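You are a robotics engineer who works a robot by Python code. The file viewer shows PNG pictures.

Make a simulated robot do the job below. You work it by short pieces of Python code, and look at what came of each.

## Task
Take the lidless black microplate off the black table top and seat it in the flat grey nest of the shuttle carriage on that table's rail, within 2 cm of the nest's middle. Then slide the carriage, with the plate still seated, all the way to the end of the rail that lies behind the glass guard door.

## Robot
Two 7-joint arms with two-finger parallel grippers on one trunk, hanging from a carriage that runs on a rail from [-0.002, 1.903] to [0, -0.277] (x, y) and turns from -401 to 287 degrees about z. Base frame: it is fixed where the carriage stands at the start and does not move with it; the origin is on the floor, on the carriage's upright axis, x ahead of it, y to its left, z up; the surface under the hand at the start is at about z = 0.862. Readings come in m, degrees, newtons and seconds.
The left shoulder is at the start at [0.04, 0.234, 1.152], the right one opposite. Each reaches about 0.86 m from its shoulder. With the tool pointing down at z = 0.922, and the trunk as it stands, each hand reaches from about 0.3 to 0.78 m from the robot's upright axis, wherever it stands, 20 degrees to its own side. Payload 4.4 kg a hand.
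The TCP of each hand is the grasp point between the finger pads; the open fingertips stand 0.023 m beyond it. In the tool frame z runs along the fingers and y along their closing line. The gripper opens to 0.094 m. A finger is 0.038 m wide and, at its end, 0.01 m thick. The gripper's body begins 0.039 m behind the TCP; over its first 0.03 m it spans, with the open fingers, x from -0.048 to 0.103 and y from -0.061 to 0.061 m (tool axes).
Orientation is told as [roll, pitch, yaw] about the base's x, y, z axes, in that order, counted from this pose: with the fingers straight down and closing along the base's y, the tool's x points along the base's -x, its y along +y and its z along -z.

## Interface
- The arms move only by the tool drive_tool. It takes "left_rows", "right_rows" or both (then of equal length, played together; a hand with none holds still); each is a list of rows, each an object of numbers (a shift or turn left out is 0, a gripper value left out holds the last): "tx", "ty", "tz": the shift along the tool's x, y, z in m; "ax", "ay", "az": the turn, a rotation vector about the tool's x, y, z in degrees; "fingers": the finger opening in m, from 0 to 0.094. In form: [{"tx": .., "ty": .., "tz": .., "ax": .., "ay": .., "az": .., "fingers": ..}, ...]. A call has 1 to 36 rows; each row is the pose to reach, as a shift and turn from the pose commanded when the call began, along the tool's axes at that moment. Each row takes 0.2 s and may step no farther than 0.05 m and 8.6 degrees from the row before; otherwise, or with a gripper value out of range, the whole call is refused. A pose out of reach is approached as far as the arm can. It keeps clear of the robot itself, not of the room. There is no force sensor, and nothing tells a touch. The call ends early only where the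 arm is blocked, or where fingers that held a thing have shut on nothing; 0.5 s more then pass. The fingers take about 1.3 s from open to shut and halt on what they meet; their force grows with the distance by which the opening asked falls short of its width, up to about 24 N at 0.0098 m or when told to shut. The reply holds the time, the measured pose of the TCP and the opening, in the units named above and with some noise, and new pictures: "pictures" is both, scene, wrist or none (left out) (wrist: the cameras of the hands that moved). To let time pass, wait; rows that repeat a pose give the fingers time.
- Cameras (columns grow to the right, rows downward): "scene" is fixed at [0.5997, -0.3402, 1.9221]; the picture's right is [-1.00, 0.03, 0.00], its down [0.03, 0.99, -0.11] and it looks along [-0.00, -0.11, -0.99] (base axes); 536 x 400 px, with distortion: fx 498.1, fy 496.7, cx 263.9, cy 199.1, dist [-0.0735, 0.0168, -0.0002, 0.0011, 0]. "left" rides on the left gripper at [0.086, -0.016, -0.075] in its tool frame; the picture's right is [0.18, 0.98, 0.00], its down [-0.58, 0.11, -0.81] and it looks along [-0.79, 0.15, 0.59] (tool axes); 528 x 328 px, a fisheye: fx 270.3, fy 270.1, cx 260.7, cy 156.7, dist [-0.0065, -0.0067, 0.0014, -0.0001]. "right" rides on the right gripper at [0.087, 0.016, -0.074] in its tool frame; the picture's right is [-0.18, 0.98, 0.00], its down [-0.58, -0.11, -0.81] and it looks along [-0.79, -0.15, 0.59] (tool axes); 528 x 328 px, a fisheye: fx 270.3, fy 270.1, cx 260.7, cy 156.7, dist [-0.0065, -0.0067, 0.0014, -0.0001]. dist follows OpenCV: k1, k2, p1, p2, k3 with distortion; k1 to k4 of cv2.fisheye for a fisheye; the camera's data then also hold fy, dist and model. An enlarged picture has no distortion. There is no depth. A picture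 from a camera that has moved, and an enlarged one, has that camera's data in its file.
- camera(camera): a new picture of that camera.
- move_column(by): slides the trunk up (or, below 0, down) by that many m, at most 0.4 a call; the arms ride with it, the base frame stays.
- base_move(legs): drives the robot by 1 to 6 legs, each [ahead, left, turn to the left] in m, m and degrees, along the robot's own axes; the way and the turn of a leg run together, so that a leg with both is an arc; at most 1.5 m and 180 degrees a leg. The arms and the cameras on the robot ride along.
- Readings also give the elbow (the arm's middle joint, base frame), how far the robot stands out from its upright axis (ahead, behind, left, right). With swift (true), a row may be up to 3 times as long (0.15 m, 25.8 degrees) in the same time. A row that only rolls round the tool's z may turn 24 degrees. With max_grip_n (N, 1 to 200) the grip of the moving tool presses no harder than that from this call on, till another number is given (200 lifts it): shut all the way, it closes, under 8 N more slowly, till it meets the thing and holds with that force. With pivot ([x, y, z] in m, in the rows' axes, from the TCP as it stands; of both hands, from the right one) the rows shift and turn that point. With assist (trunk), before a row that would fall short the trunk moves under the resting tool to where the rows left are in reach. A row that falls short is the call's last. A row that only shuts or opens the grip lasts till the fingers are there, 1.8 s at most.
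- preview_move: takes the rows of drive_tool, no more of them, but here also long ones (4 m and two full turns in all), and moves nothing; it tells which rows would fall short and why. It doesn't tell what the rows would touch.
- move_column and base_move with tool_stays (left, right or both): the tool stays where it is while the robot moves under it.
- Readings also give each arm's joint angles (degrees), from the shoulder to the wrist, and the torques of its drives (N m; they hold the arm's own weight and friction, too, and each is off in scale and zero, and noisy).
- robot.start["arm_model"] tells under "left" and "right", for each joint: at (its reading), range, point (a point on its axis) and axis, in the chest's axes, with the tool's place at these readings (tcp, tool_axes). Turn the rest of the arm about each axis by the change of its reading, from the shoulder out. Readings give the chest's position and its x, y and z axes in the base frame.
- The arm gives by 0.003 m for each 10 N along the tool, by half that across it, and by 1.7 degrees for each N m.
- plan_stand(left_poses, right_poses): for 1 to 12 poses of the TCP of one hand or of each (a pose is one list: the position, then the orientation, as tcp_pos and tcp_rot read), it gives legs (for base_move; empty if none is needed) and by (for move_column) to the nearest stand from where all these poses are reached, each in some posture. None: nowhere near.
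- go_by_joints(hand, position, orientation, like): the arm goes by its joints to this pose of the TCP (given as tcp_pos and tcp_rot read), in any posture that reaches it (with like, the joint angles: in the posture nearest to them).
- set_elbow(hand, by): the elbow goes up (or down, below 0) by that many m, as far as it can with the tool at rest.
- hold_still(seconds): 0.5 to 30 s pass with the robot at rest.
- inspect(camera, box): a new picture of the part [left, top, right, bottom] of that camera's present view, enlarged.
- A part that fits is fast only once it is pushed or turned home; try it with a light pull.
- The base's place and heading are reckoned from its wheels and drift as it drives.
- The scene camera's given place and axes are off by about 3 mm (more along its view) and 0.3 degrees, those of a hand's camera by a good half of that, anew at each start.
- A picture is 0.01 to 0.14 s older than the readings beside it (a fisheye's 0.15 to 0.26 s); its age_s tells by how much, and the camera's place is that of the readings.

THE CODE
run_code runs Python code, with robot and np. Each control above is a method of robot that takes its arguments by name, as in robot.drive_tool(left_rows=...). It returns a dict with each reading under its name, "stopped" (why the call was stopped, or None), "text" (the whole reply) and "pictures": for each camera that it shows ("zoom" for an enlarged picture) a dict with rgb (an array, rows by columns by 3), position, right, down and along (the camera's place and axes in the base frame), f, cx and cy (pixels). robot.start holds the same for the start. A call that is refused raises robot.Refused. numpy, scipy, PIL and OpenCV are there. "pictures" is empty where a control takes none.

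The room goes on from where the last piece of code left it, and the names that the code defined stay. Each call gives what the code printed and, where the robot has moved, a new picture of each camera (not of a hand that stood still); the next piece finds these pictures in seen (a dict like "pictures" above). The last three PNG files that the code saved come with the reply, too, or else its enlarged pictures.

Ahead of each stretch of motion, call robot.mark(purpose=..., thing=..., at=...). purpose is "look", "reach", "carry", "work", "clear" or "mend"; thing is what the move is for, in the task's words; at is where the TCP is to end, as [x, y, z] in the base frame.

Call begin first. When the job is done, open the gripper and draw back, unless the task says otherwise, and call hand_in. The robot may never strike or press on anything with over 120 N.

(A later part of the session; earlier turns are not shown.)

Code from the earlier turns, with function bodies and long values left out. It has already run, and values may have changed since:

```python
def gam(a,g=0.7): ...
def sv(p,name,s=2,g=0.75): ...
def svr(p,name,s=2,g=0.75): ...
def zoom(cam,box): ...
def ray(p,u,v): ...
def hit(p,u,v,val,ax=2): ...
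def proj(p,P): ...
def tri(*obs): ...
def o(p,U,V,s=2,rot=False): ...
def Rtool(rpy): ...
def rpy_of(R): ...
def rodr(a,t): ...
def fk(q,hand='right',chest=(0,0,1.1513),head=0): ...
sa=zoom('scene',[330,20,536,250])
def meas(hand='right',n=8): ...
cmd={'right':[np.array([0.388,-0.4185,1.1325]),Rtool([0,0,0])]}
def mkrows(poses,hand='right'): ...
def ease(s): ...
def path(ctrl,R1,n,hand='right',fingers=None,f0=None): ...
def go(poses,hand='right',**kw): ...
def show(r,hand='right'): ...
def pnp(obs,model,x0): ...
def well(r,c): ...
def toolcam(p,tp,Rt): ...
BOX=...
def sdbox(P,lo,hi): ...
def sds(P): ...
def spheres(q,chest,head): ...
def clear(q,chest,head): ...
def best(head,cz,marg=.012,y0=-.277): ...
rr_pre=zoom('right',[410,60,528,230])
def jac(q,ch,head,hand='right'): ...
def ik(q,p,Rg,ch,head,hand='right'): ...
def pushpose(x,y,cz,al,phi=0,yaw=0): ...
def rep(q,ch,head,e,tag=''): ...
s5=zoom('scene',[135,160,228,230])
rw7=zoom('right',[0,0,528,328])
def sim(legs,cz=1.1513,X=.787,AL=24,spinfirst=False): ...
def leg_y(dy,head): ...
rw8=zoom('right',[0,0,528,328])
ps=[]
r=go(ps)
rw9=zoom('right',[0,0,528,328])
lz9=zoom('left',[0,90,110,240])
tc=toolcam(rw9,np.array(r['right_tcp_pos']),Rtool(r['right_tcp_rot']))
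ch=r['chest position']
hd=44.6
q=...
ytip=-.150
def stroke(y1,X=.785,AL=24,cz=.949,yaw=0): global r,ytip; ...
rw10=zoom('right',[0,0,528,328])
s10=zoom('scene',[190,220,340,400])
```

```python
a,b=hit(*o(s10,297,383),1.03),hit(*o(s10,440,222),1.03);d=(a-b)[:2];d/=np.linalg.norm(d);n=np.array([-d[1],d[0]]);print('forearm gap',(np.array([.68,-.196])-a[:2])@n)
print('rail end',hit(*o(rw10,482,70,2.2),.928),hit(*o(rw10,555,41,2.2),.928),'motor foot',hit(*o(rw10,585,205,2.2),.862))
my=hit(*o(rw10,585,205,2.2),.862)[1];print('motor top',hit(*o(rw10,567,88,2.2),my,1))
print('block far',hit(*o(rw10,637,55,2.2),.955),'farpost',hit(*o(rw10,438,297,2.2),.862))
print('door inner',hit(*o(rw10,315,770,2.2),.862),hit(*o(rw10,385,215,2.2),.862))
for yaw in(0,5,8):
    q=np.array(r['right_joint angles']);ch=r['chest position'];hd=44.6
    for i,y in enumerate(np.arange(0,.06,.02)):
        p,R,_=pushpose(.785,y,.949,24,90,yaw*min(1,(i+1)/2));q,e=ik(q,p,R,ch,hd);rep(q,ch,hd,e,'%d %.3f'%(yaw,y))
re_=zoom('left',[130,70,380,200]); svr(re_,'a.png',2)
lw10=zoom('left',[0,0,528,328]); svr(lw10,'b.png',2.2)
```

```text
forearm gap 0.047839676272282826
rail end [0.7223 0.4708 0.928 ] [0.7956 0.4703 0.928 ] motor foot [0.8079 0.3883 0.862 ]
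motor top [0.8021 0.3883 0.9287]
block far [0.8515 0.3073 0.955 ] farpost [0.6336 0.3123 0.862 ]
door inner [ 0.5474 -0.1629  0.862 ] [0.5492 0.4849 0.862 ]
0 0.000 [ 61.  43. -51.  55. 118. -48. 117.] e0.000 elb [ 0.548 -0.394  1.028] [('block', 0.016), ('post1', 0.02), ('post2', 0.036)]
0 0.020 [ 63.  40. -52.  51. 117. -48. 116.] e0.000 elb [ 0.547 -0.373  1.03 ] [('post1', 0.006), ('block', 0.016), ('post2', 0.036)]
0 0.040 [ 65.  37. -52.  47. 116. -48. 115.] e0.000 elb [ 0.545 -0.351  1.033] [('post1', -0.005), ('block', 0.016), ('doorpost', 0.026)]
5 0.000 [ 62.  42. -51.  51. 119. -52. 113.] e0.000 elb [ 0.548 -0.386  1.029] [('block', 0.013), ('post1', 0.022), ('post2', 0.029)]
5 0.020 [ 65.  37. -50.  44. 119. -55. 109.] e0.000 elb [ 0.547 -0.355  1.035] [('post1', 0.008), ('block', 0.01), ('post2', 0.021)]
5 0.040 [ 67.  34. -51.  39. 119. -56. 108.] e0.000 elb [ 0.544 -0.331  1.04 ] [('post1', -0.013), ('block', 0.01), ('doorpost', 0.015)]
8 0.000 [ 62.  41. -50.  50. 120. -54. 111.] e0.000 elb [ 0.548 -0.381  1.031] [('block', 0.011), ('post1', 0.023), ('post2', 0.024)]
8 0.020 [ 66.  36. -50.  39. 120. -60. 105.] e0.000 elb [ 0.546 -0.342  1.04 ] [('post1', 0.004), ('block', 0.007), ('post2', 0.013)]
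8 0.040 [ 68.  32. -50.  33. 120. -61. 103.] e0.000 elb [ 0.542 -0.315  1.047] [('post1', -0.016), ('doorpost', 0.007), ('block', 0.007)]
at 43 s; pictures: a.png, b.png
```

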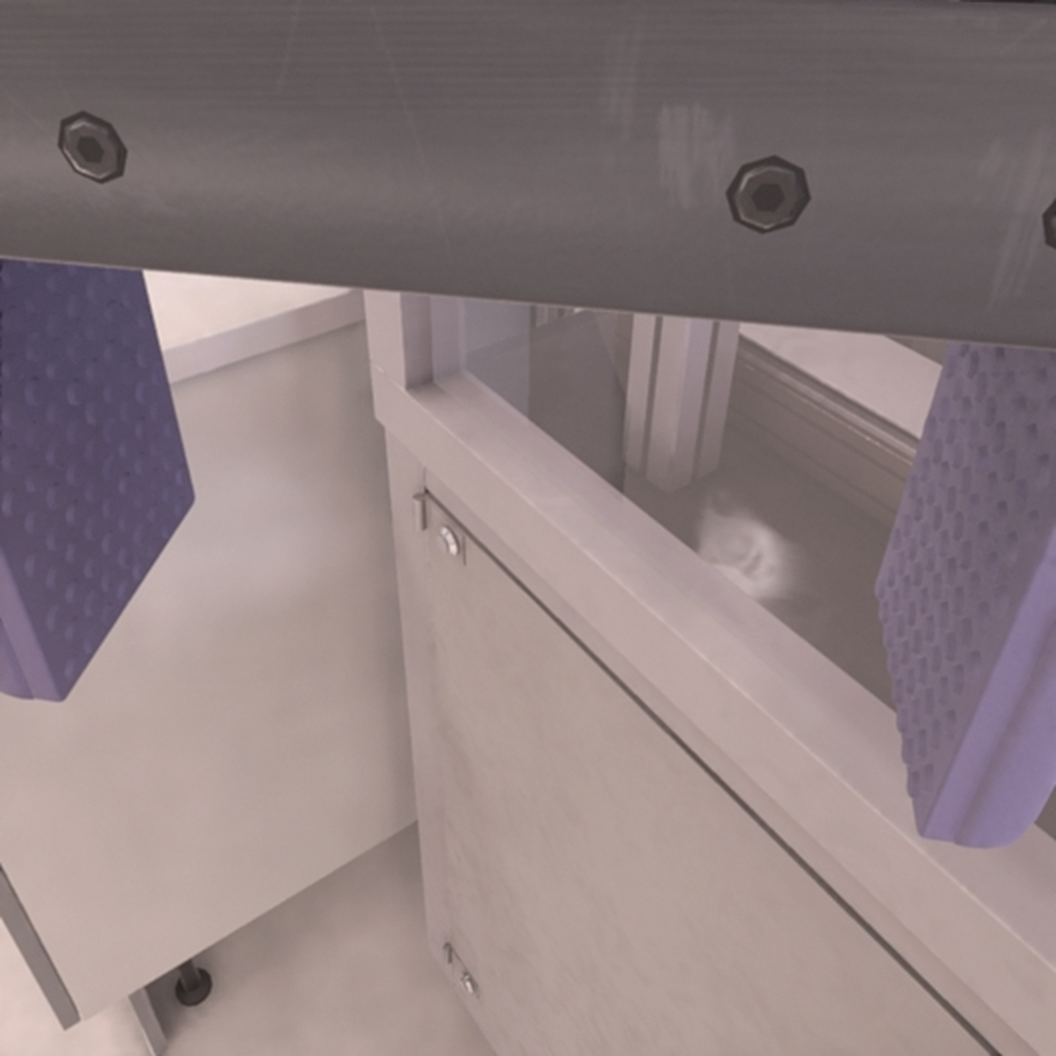

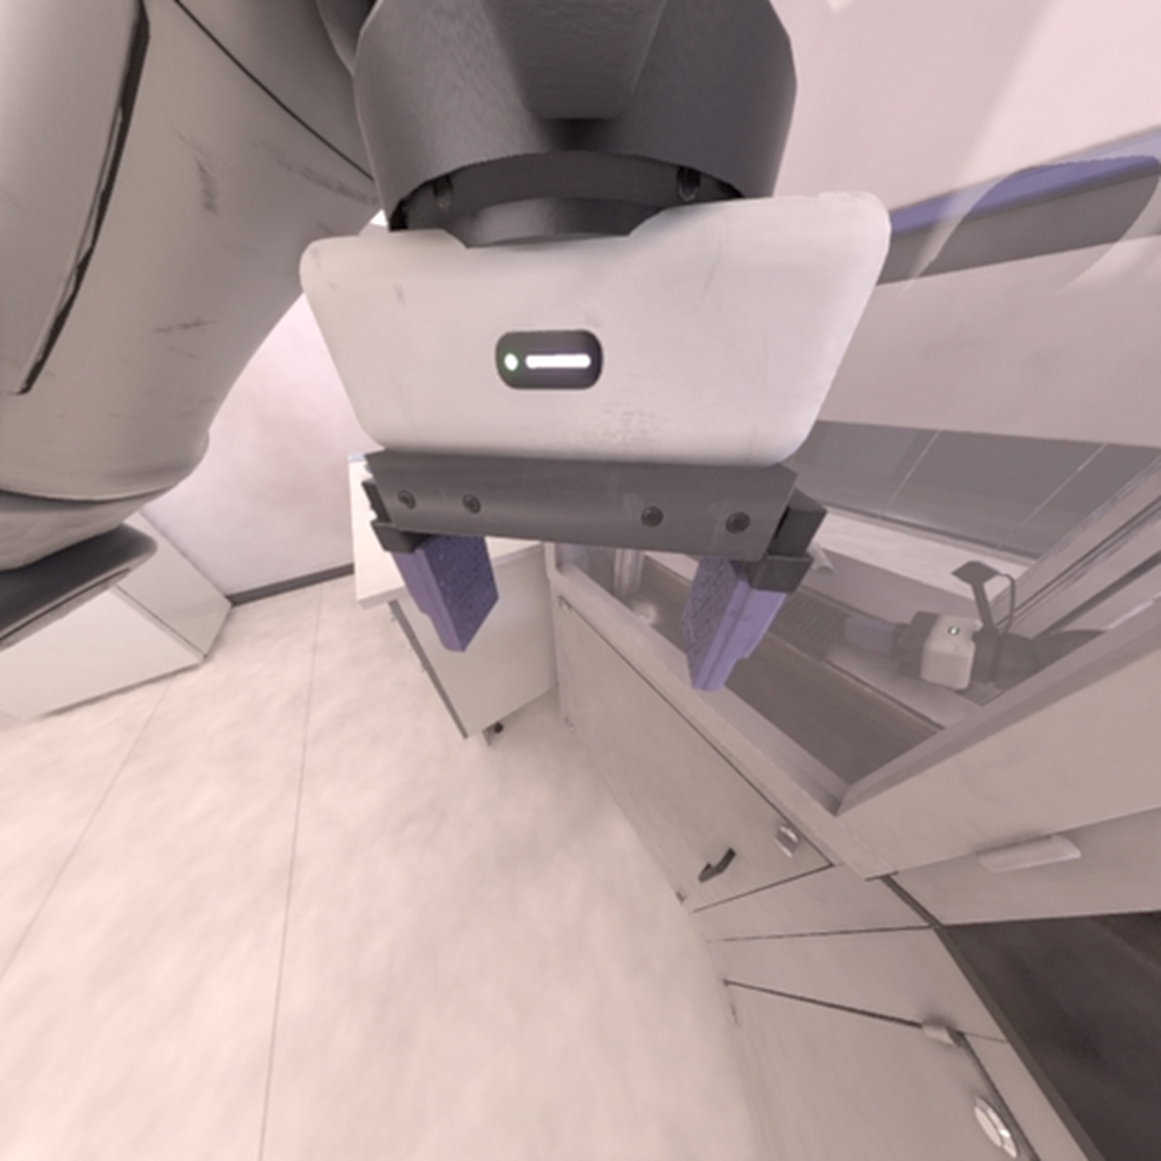

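```python
for H,cz in ((62,1.151),(68,1.151),(74,1.151)):
    q=np.array(r['right_joint angles']);ch=r['chest position']
    p,R,_=pushpose(.785,-.025,.949,24,90)
    for hd in np.linspace(44.6,H,8): q,e=ik(q,p,R,ch,hd)
    rep(q,ch,hd,e,'H%d'%H)
    for i,y in enumerate(np.arange(0,.09,.02)):
        al=24-min(4,1.5*(i+1))
        p,R,_=pushpose(.785,y,.9318+.019*np.cos(np.radians(al)),al,90,0);q,e=ik(q,p,R,ch,hd);rep(q,ch,hd,e,'%.3f'%(y))
lz10=zoom('left',[0,60,150,210]); svr(lz10,'a.png',2)
```

```text
H62 [ 32.  76. -38.  75. 139. -36. 112.] e0.000 elb [ 0.58  -0.444  1.071] [('block', 0.016), ('post2', 0.035), ('post1', 0.048)]
0.000 [ 36.  72. -39.  73. 135. -37. 113.] e0.000 elb [ 0.582 -0.424  1.057] [('block', 0.015), ('post1', 0.035), ('post2', 0.036)]
0.020 [ 38.  69. -39.  71. 134. -37. 113.] e0.000 elb [ 0.582 -0.407  1.047] [('block', 0.014), ('post1', 0.022), ('post2', 0.036)]
0.040 [ 41.  66. -40.  69. 132. -37. 113.] e0.000 elb [ 0.582 -0.389  1.039] [('block', 0.013), ('post1', 0.014), ('post2', 0.037)]
0.060 [ 44.  64. -42.  66. 129. -37. 115.] e0.000 elb [ 0.583 -0.37   1.035] [('post1', -0.001), ('block', 0.013), ('post2', 0.043)]
0.080 [ 48.  61. -43.  64. 127. -37. 116.] e0.000 elb [ 0.583 -0.35   1.032] [('post1', -0.015), ('block', 0.013), ('doorpost', 0.029)]
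H68 [ -1.  88. -18.  79. 164. -31.  93.] e0.051 elb [ 0.59  -0.435  1.129] [('block', 0.015), ('post2', 0.034), ('post1', 0.049)]
0.000 [ 10.  82. -20.  77. 151. -32. 103.] e0.000 elb [ 0.59  -0.423  1.092] [('block', 0.015), ('post1', 0.036), ('post2', 0.036)]
0.020 [ 17.  78. -23.  75. 145. -33. 106.] e0.000 elb [ 0.59  -0.409  1.072] [('block', 0.014), ('post1', 0.024), ('post2', 0.036)]
0.040 [ 22.  75. -26.  73. 141. -33. 109.] e0.000 elb [ 0.59  -0.392  1.058] [('block', 0.013), ('post1', 0.016), ('post2', 0.037)]
0.060 [ 28.  72. -30.  71. 136. -34. 112.] e0.000 elb [ 0.591 -0.374  1.049] [('post1', 0.002), ('block', 0.013), ('post2', 0.043)]
0.080 [ 33.  69. -32.  69. 132. -35. 114.] e0.000 elb [ 0.591 -0.355  1.042] [('post1', -0.011), ('block', 0.013), ('doorpost', 0.035)]
H74 [ 65.  98. -92.  80. 164. -32.  81.] e0.325 elb [ 0.592 -0.42   1.159] [('block', 0.009), ('post2', 0.029), ('post1', 0.051)]
0.000 [  98.   96. -119.   80.  164.  -31.   87.] e0.170 elb [ 0.595 -0.411  1.134] [('block', 0.012), ('post2', 0.035), ('post1', 0.035)]
0.020 [ 132.   96. -147.   78.  164.  -30.   91.] e0.066 elb [ 0.596 -0.401  1.115] [('block', 0.02), ('post1', 0.025), ('post2', 0.034)]
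0.040 [ 126.   91. -147.   76.  164.  -29.   79.] e0.351 elb [ 0.604 -0.376  1.137] [('post1', 0.015), ('block', 0.015), ('post2', 0.034)]
0.060 [ 103.   87. -128.   73.  164.  -30.   77.] e0.443 elb [ 0.608 -0.356  1.142] [('block', 0.005), ('post1', 0.006), ('post2', 0.035)]
0.080 [  78.   85. -101.   72.  164.  -28.   81.] e0.359 elb [ 0.609 -0.342  1.132] [('post1', -0.002), ('block', 0.007), ('doorpost', 0.041)]
at 43 s; pictures: a.png
```

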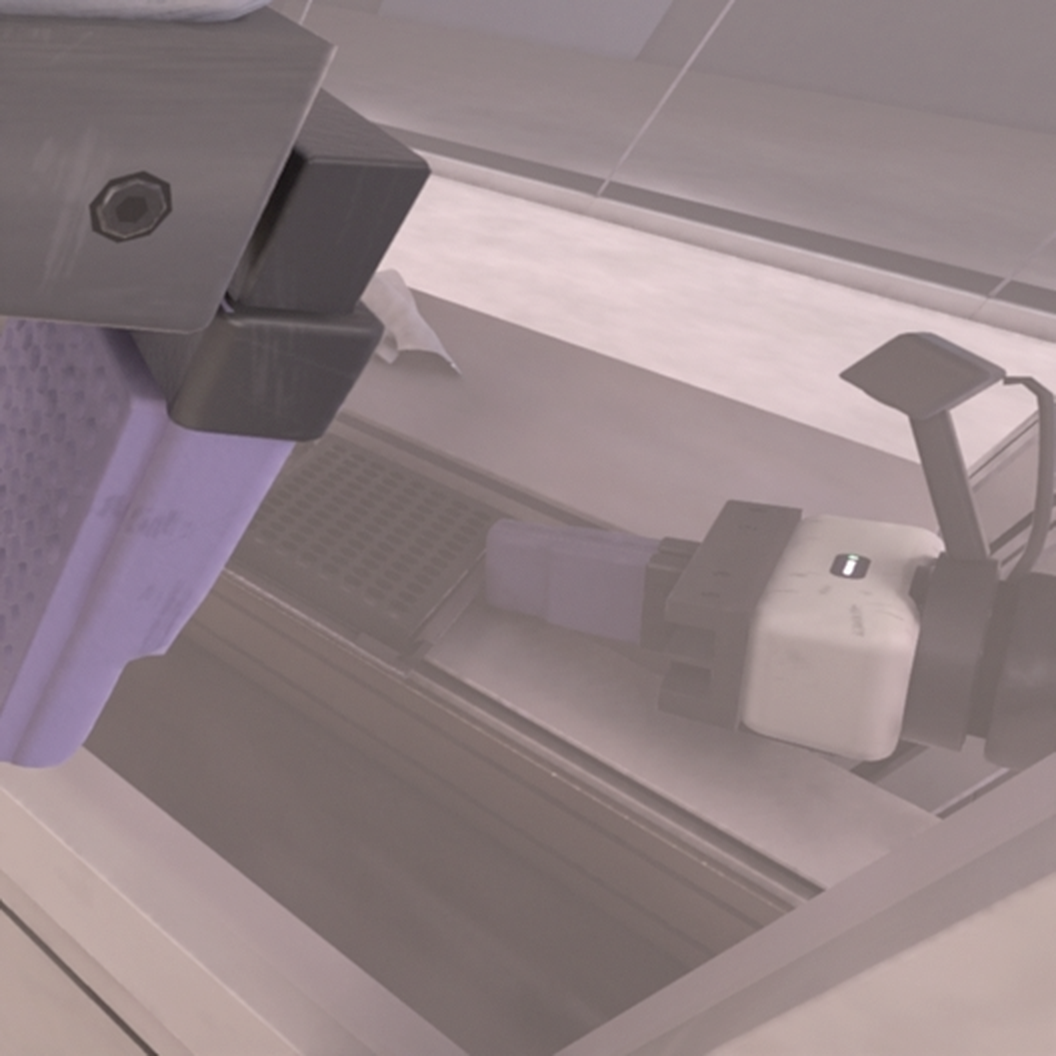

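```python
robot.mark(purpose='work',thing='shuttle carriage, slide along the rail toward the end behind the glass guard door',at=[0.785,0.03,0.958])
if stroke(0.0,AL=23):
    r=robot.base_move(legs=[[0,0,19]],tool_stays='right');show(r)
rw11=zoom('right',[0,0,528,328]); sv(rw11,'a.png',2.2)
s11=zoom('scene',[190,220,340,400]); sv(s11,'b.png',2)
```

```text
0.000 [0.0008 0.0014 0.    ] [22.58, 5.59, 6.5, 3.13, 0.5, 0.53, -0.02] None
stopped: None t 47.5
  right_tcp_pos [0.7846, -0.0167, 0.9579]
  right_tcp_rot [0.6, 66.8, -89.2]
  right_width 0.0001
  right_joint angles [33.5, 74.8, -38.3, 73.9, 138.4, -35.3, 111.4]
  right_joint torques [12.77, 16.96, 8.87, 0.67, 0.45, 0.45, -0.11]
  right_elbow [0.5844, -0.4215, 1.068]
  robot x, y, heading [-0.0025, -0.2754, 64.1]
  chest position [0.0004, -0.2713, 1.1509]
at 48 s; pictures: scene, right, left, a.png, b.png
```

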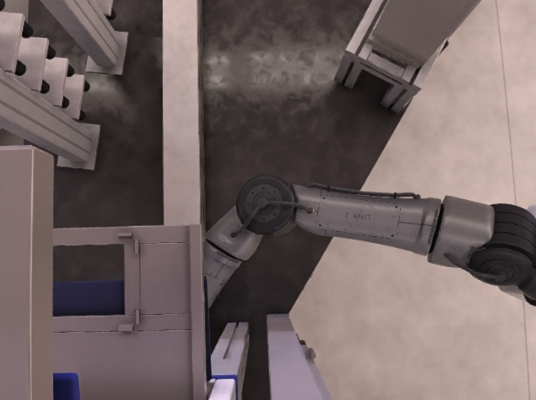

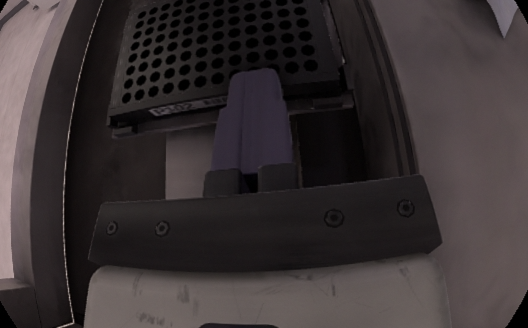

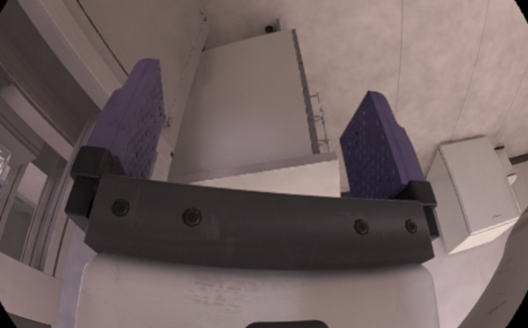

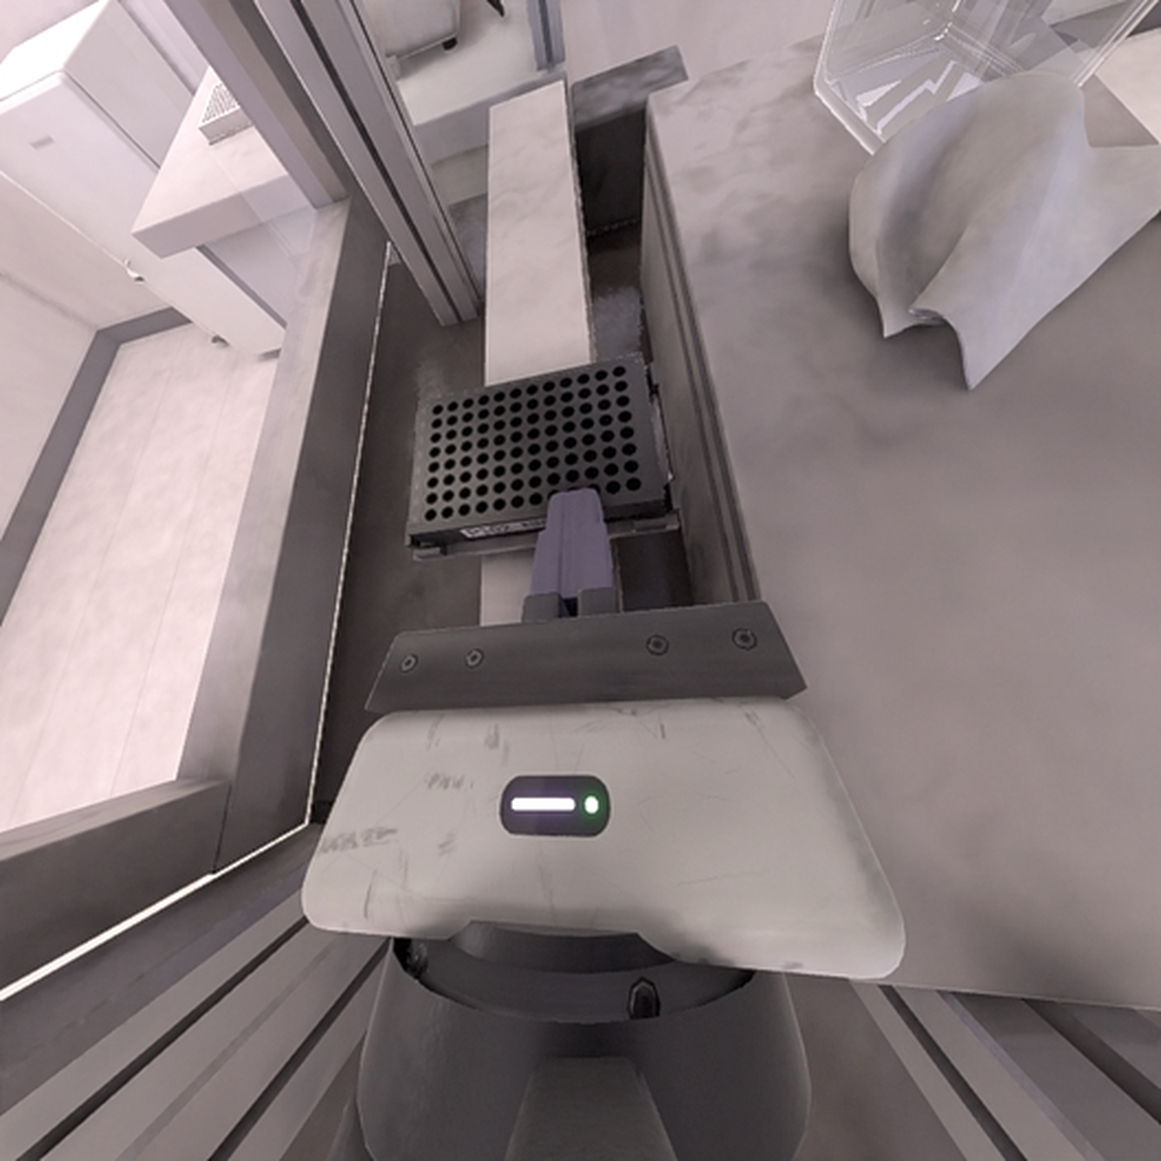

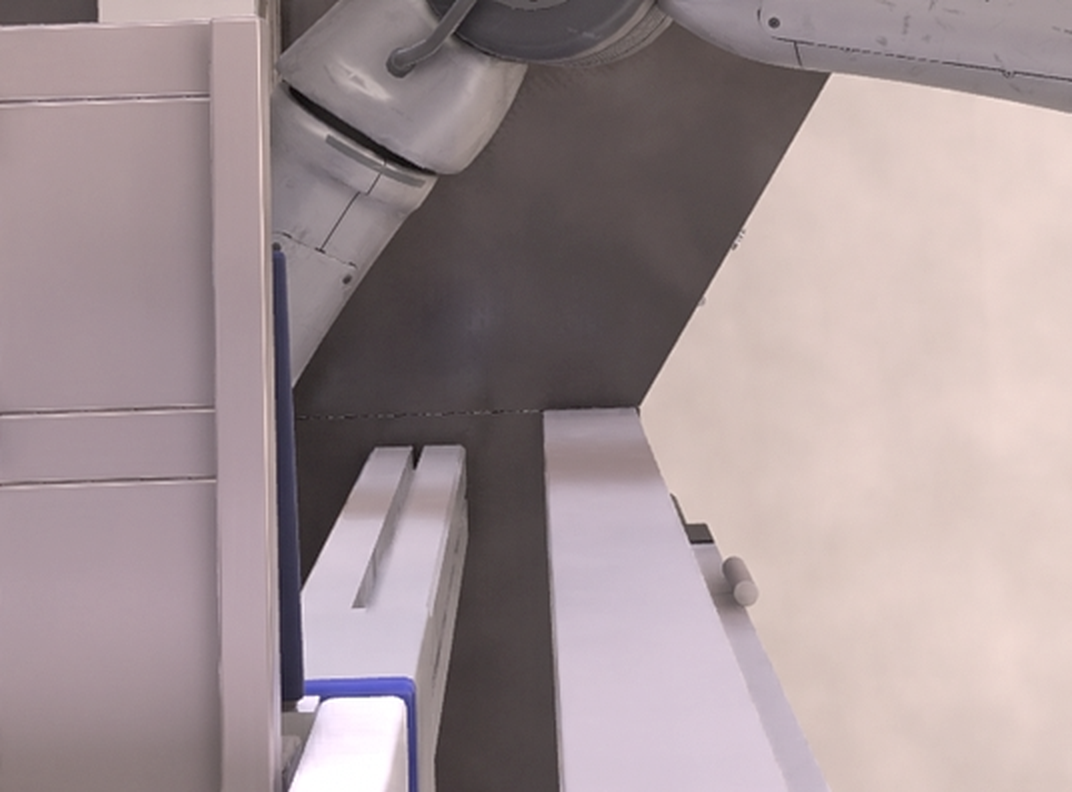

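```python
a,b=hit(*o(s11,295,385),1.045),hit(*o(s11,405,218),1.052);d=(a-b)[:2];d/=np.linalg.norm(d);n=np.array([-d[1],d[0]]);print('forearm gap',(np.array([.68,-.196])-a[:2])@n)
ytip=0.0035;cmd['right']=list(pushpose(.7843,ytip,.949,23,90)[:2])
q=np.array(r['right_joint angles']);ch=r['chest position'];hd=64.1;rep(q,ch,hd,0)
for y in (0.026,0.048):
    if not stroke(y,X=.786,AL=23): print('lag');break
show(r);rep(np.array(r['right_joint angles']),ch,hd,0)
rw12=zoom('right',[0,0,528,328]); sv(rw12,'a.png',2.2)
s12=zoom('scene',[190,220,340,400]); sv(s12,'b.png',2)
```

```text
forearm gap 0.04378888888916107
 [ 34.  75. -38.  74. 138. -35. 111.] e0.000 elb [ 0.586 -0.417  1.067] [('block', 0.015), ('post1', 0.029), ('post2', 0.036)]
0.026 [-0.0013  0.0007  0.0003] [12.82, 14.79, 8.69, 1.06, 0.47, 0.52, -0.14] None
0.048 [ 0.0002  0.0011 -0.0007] [14.98, 13.9, 8.13, 0.64, 0.29, 0.7, -0.07] None
stopped: None t 49.2
  right_tcp_pos [0.7862, 0.0279, 0.9573]
  right_tcp_rot [0.5, 66.9, -89.2]
  right_width 0.0001
  right_joint angles [42.1, 68.5, -42.1, 68.9, 129.8, -36.9, 116.6]
  right_joint torques [14.98, 13.9, 8.13, 0.64, 0.29, 0.7, -0.07]
  right_elbow [0.5886, -0.3788, 1.0517]
  robot x, y, heading [-0.0025, -0.2754, 64.1]
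  chest position [0.0003, -0.2711, 1.1509]
 [ 42.  68. -42.  69. 130. -37. 117.] e0.000 elb [ 0.589 -0.376  1.05 ] [('post1', 0.004), ('block', 0.014), ('post2', 0.041)]
at 49 s; pictures: scene, right, a.png, b.png
```

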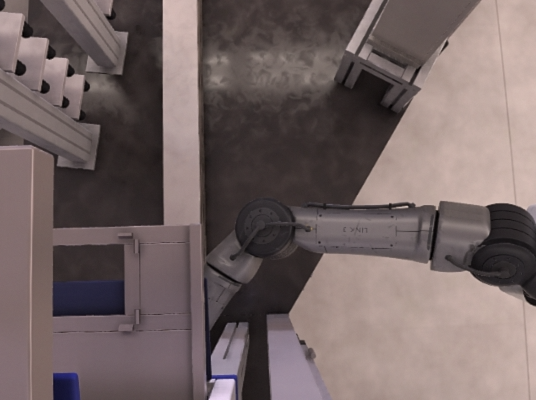

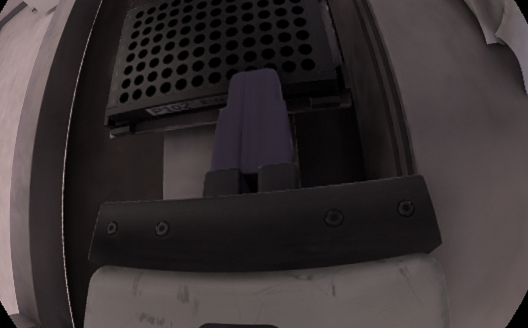

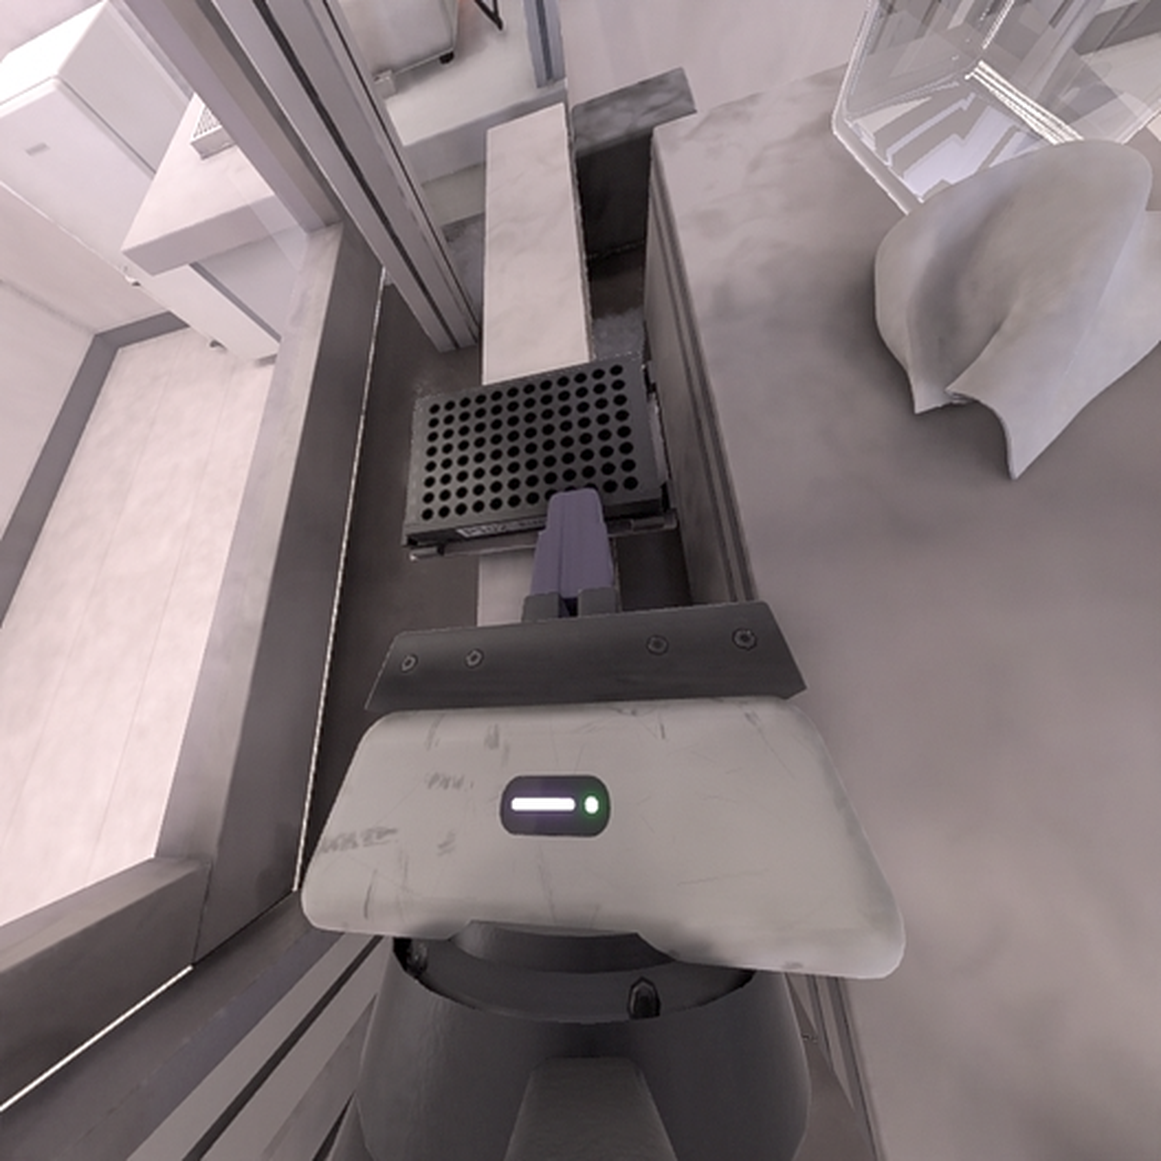

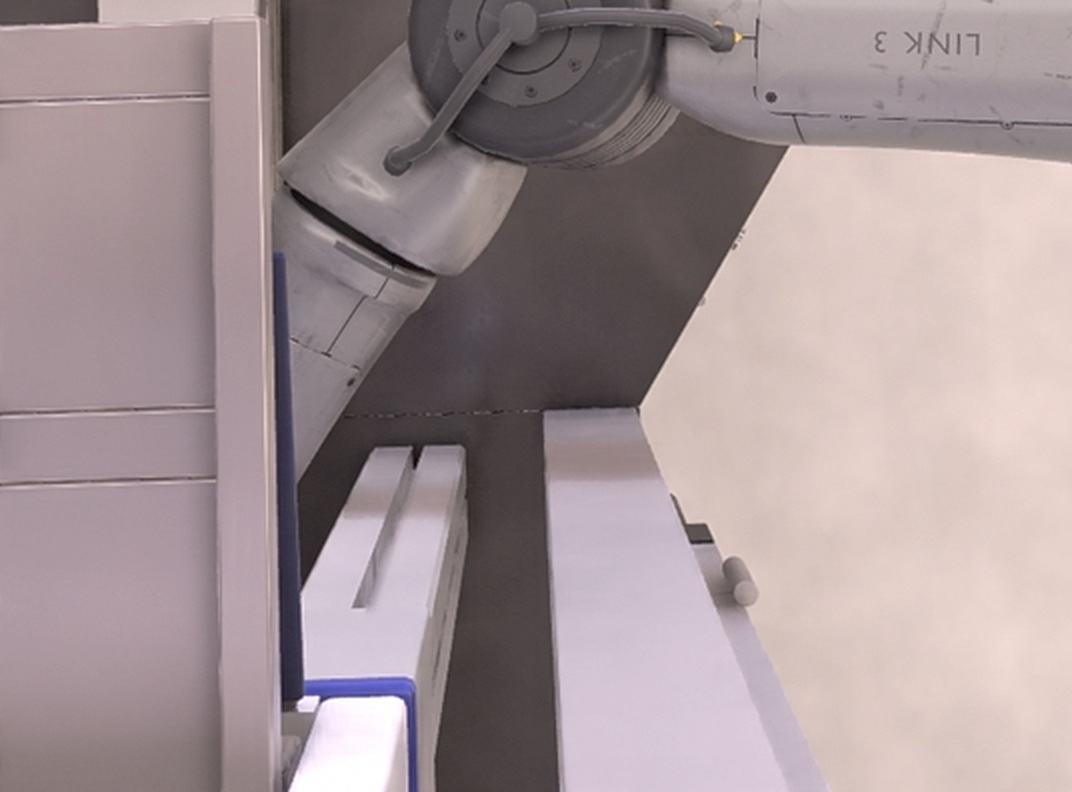

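```python
a,b=hit(*o(s12,300,478),1.035),hit(*o(s12,408,318),1.04);d=(a-b)[:2];d/=np.linalg.norm(d);n=np.array([-d[1],d[0]]);print('forearm gap',(np.array([.68,-.196])-a[:2])@n)
def fgap(q,ch,hd):
    P=fk(q,'right',ch,hd)[2];d=(P[5]-P[3])[:2];d/=np.linalg.norm(d);return (np.array([.68,-.196])-P[3][:2])@np.array([-d[1],d[0]])
q0=np.array(r['right_joint angles']);print(fgap(q0,ch,hd))
for X,y,yaw in((.786,.07,0),(.786,.07,4),(.784,.07,7),(.784,.085,7)):
    p,R,_=pushpose(X,y,.949,23,90,yaw);q,e=ik(q0,p,R,ch,hd);print(X,y,yaw,fgap(q,ch,hd));rep(q,ch,hd,e)
print('motor',tri(o(rw10,670,6,2.2),o(rw12,682,69,2.2)),hit(*o(rw12,590,272,2.2),.862),hit(*o(rw12,487,130,2.2),.928))
lw12=zoom('left',[0,0,528,328]); svr(lw12,'a.png',2.2)
```

```text
forearm gap 0.021671923492339824
0.03667877296822496
0.786 0.07 0 0.026566542568813564
 [ 45.  66. -44.  67. 127. -37. 118.] e0.000 elb [ 0.589 -0.36   1.046] [('post1', -0.008), ('block', 0.014), ('doorpost', 0.038)]
0.786 0.07 4 0.028569150729886184
 [ 46.  64. -42.  63. 129. -43. 114.] e0.000 elb [ 0.588 -0.35   1.042] [('post1', -0.005), ('block', 0.01), ('doorpost', 0.036)]
0.784 0.07 7 0.028794103158262637
 [ 47.  63. -41.  60. 130. -47. 111.] e0.000 elb [ 0.588 -0.343  1.041] [('post1', -0.002), ('block', 0.008), ('post2', 0.033)]
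0.784 0.085 7 0.0183626876463197
 [ 49.  61. -42.  58. 128. -48. 111.] e0.000 elb [ 0.587 -0.327  1.039] [('post1', -0.016), ('block', 0.008), ('doorpost', 0.025)]
motor (array([0.9023, 0.484 , 0.9195]), [0.0009, 0.0009]) [0.8031 0.3727 0.862 ] [0.7214 0.4696 0.928 ]
at 49 s; pictures: a.png
```

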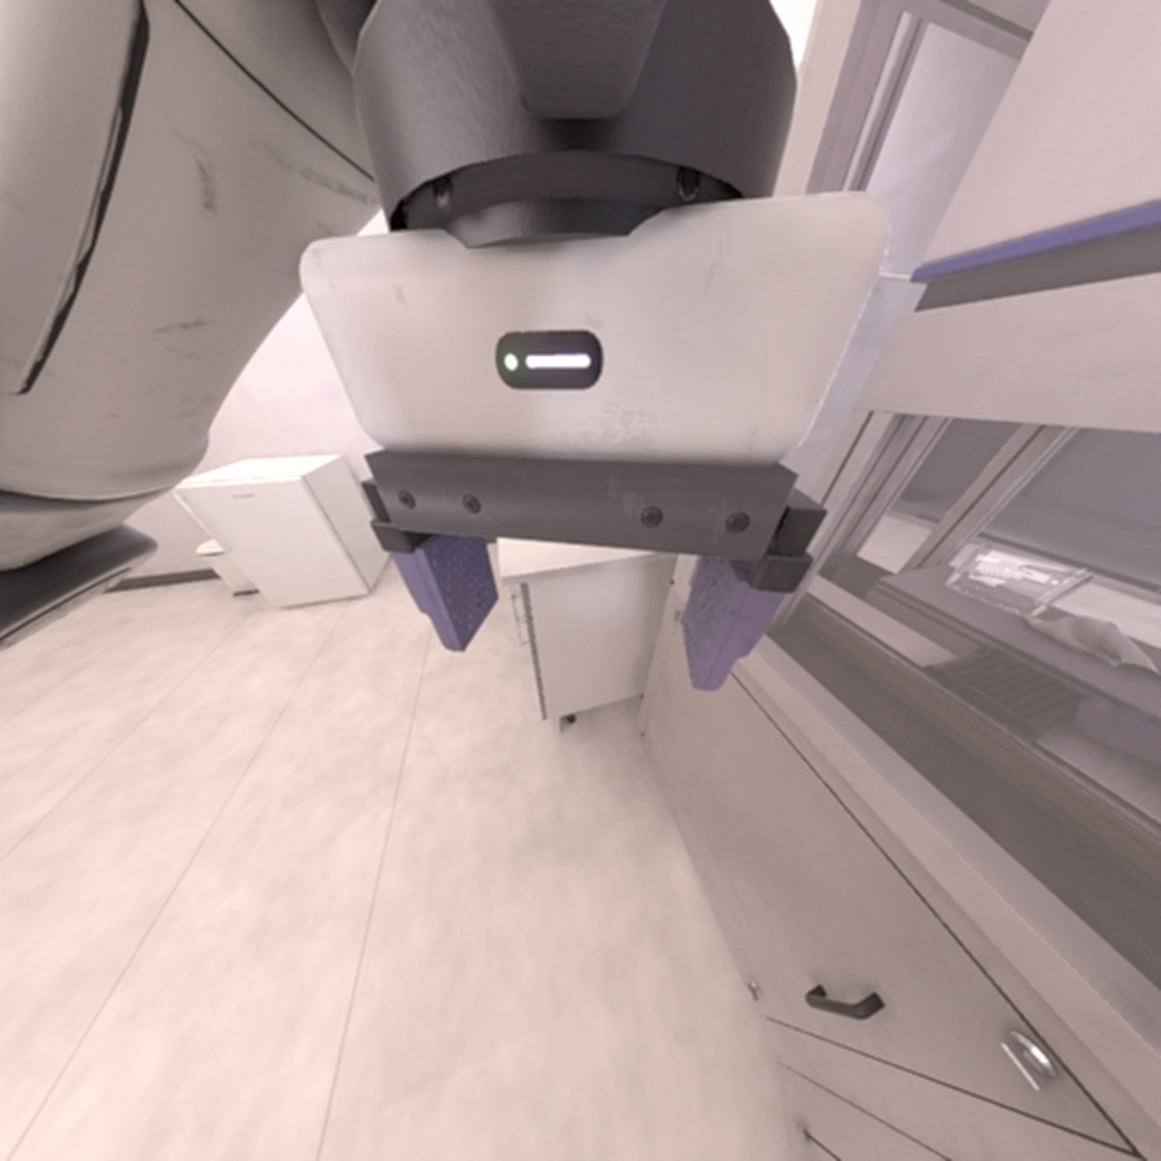

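```python
print(stroke(0.070,X=.786,AL=23,yaw=3))
show(r)
s13=zoom('scene',[195,270,285,350]); sv(s13,'b.png',2)
rw13=zoom('right',[0,0,528,328]); sv(rw13,'a.png',2.2)
```

```text
0.070 [-0.001   0.0004 -0.0003] [16.04, 12.49, 8.05, 1.95, 0.56, 0.58, -0.05] None
True
stopped: None t 50.0
  right_tcp_pos [0.7861, 0.0493, 0.9577]
  right_tcp_rot [0.5, 66.5, -86.5]
  right_width 0.0001
  right_joint angles [46.5, 64.2, -42.7, 63.6, 127.6, -41.7, 115.2]
  right_joint torques [16.04, 12.49, 8.05, 1.95, 0.56, 0.58, -0.05]
  right_elbow [0.5886, -0.3541, 1.0417]
  robot x, y, heading [-0.0025, -0.2754, 64.1]
  chest position [0.0004, -0.2716, 1.1509]
at 50 s; pictures: scene, right, b.png, a.png
```

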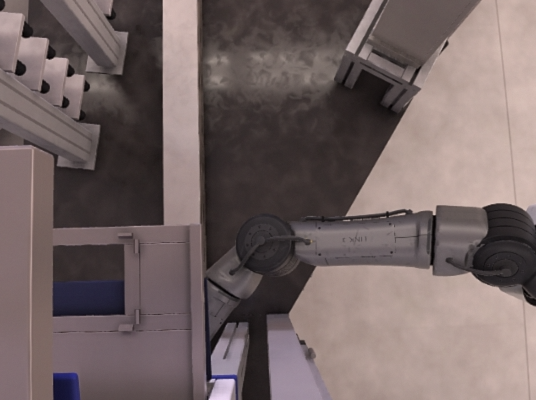

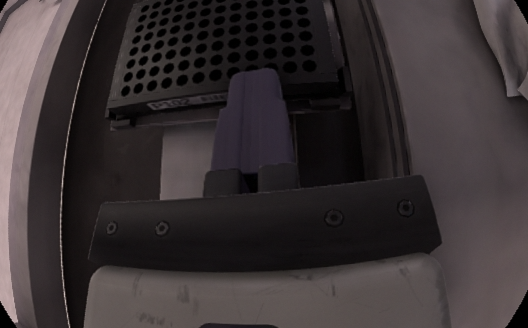

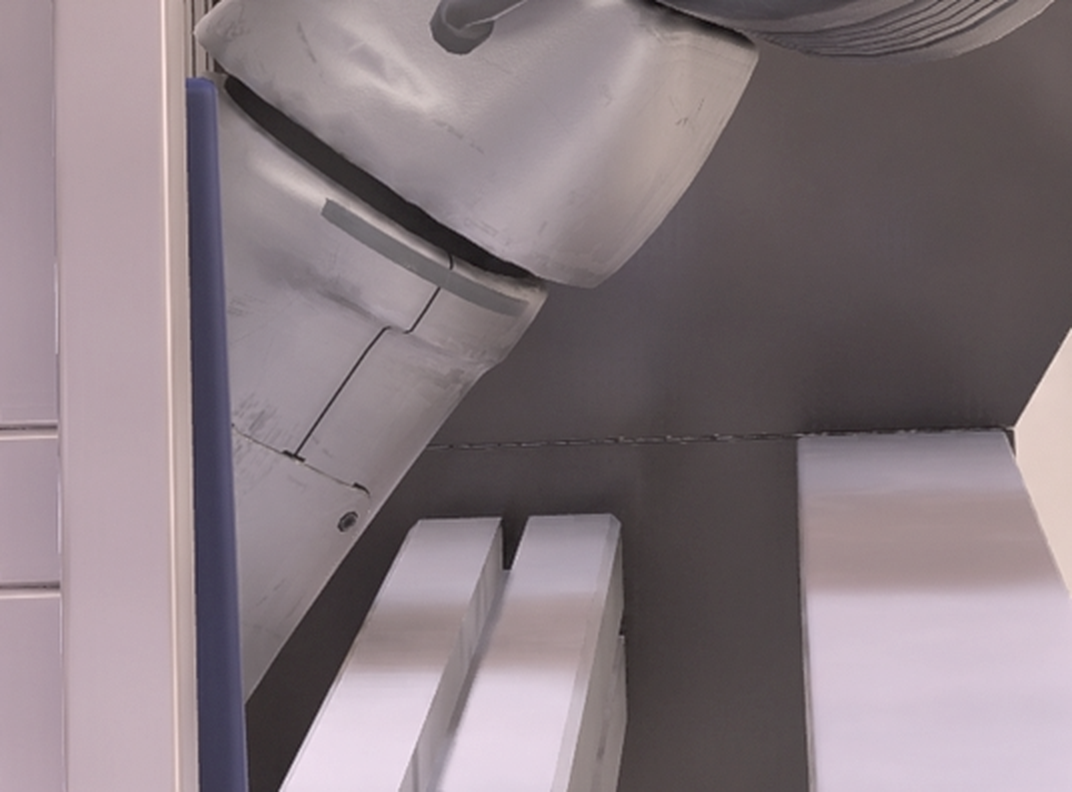

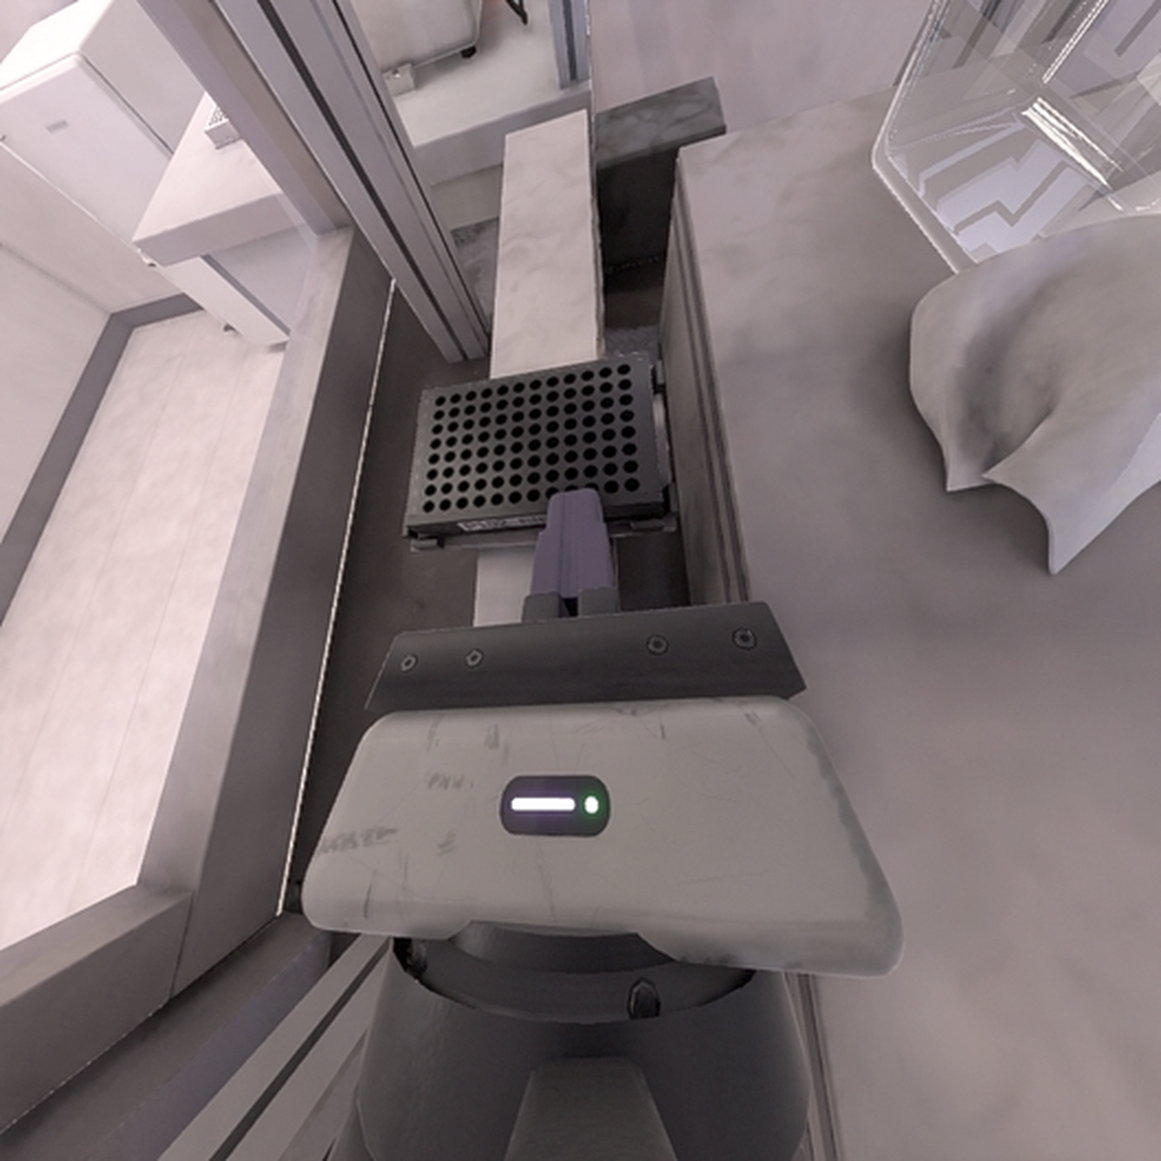

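```python
e1=zoom('right',[100,0,330,24]); sv(e1,'a.png',2.2);print(e1['f'],e1['cx'],e1['cy'])
e2=zoom('left',[0,130,90,260]); svr(e2,'b.png',2.2)
e3=zoom('left',[150,120,350,200]); svr(e3,'c.png',2.2)
```

```text
483.4 383.4 582.1
at 50 s; pictures: a.png, b.png, c.png
```

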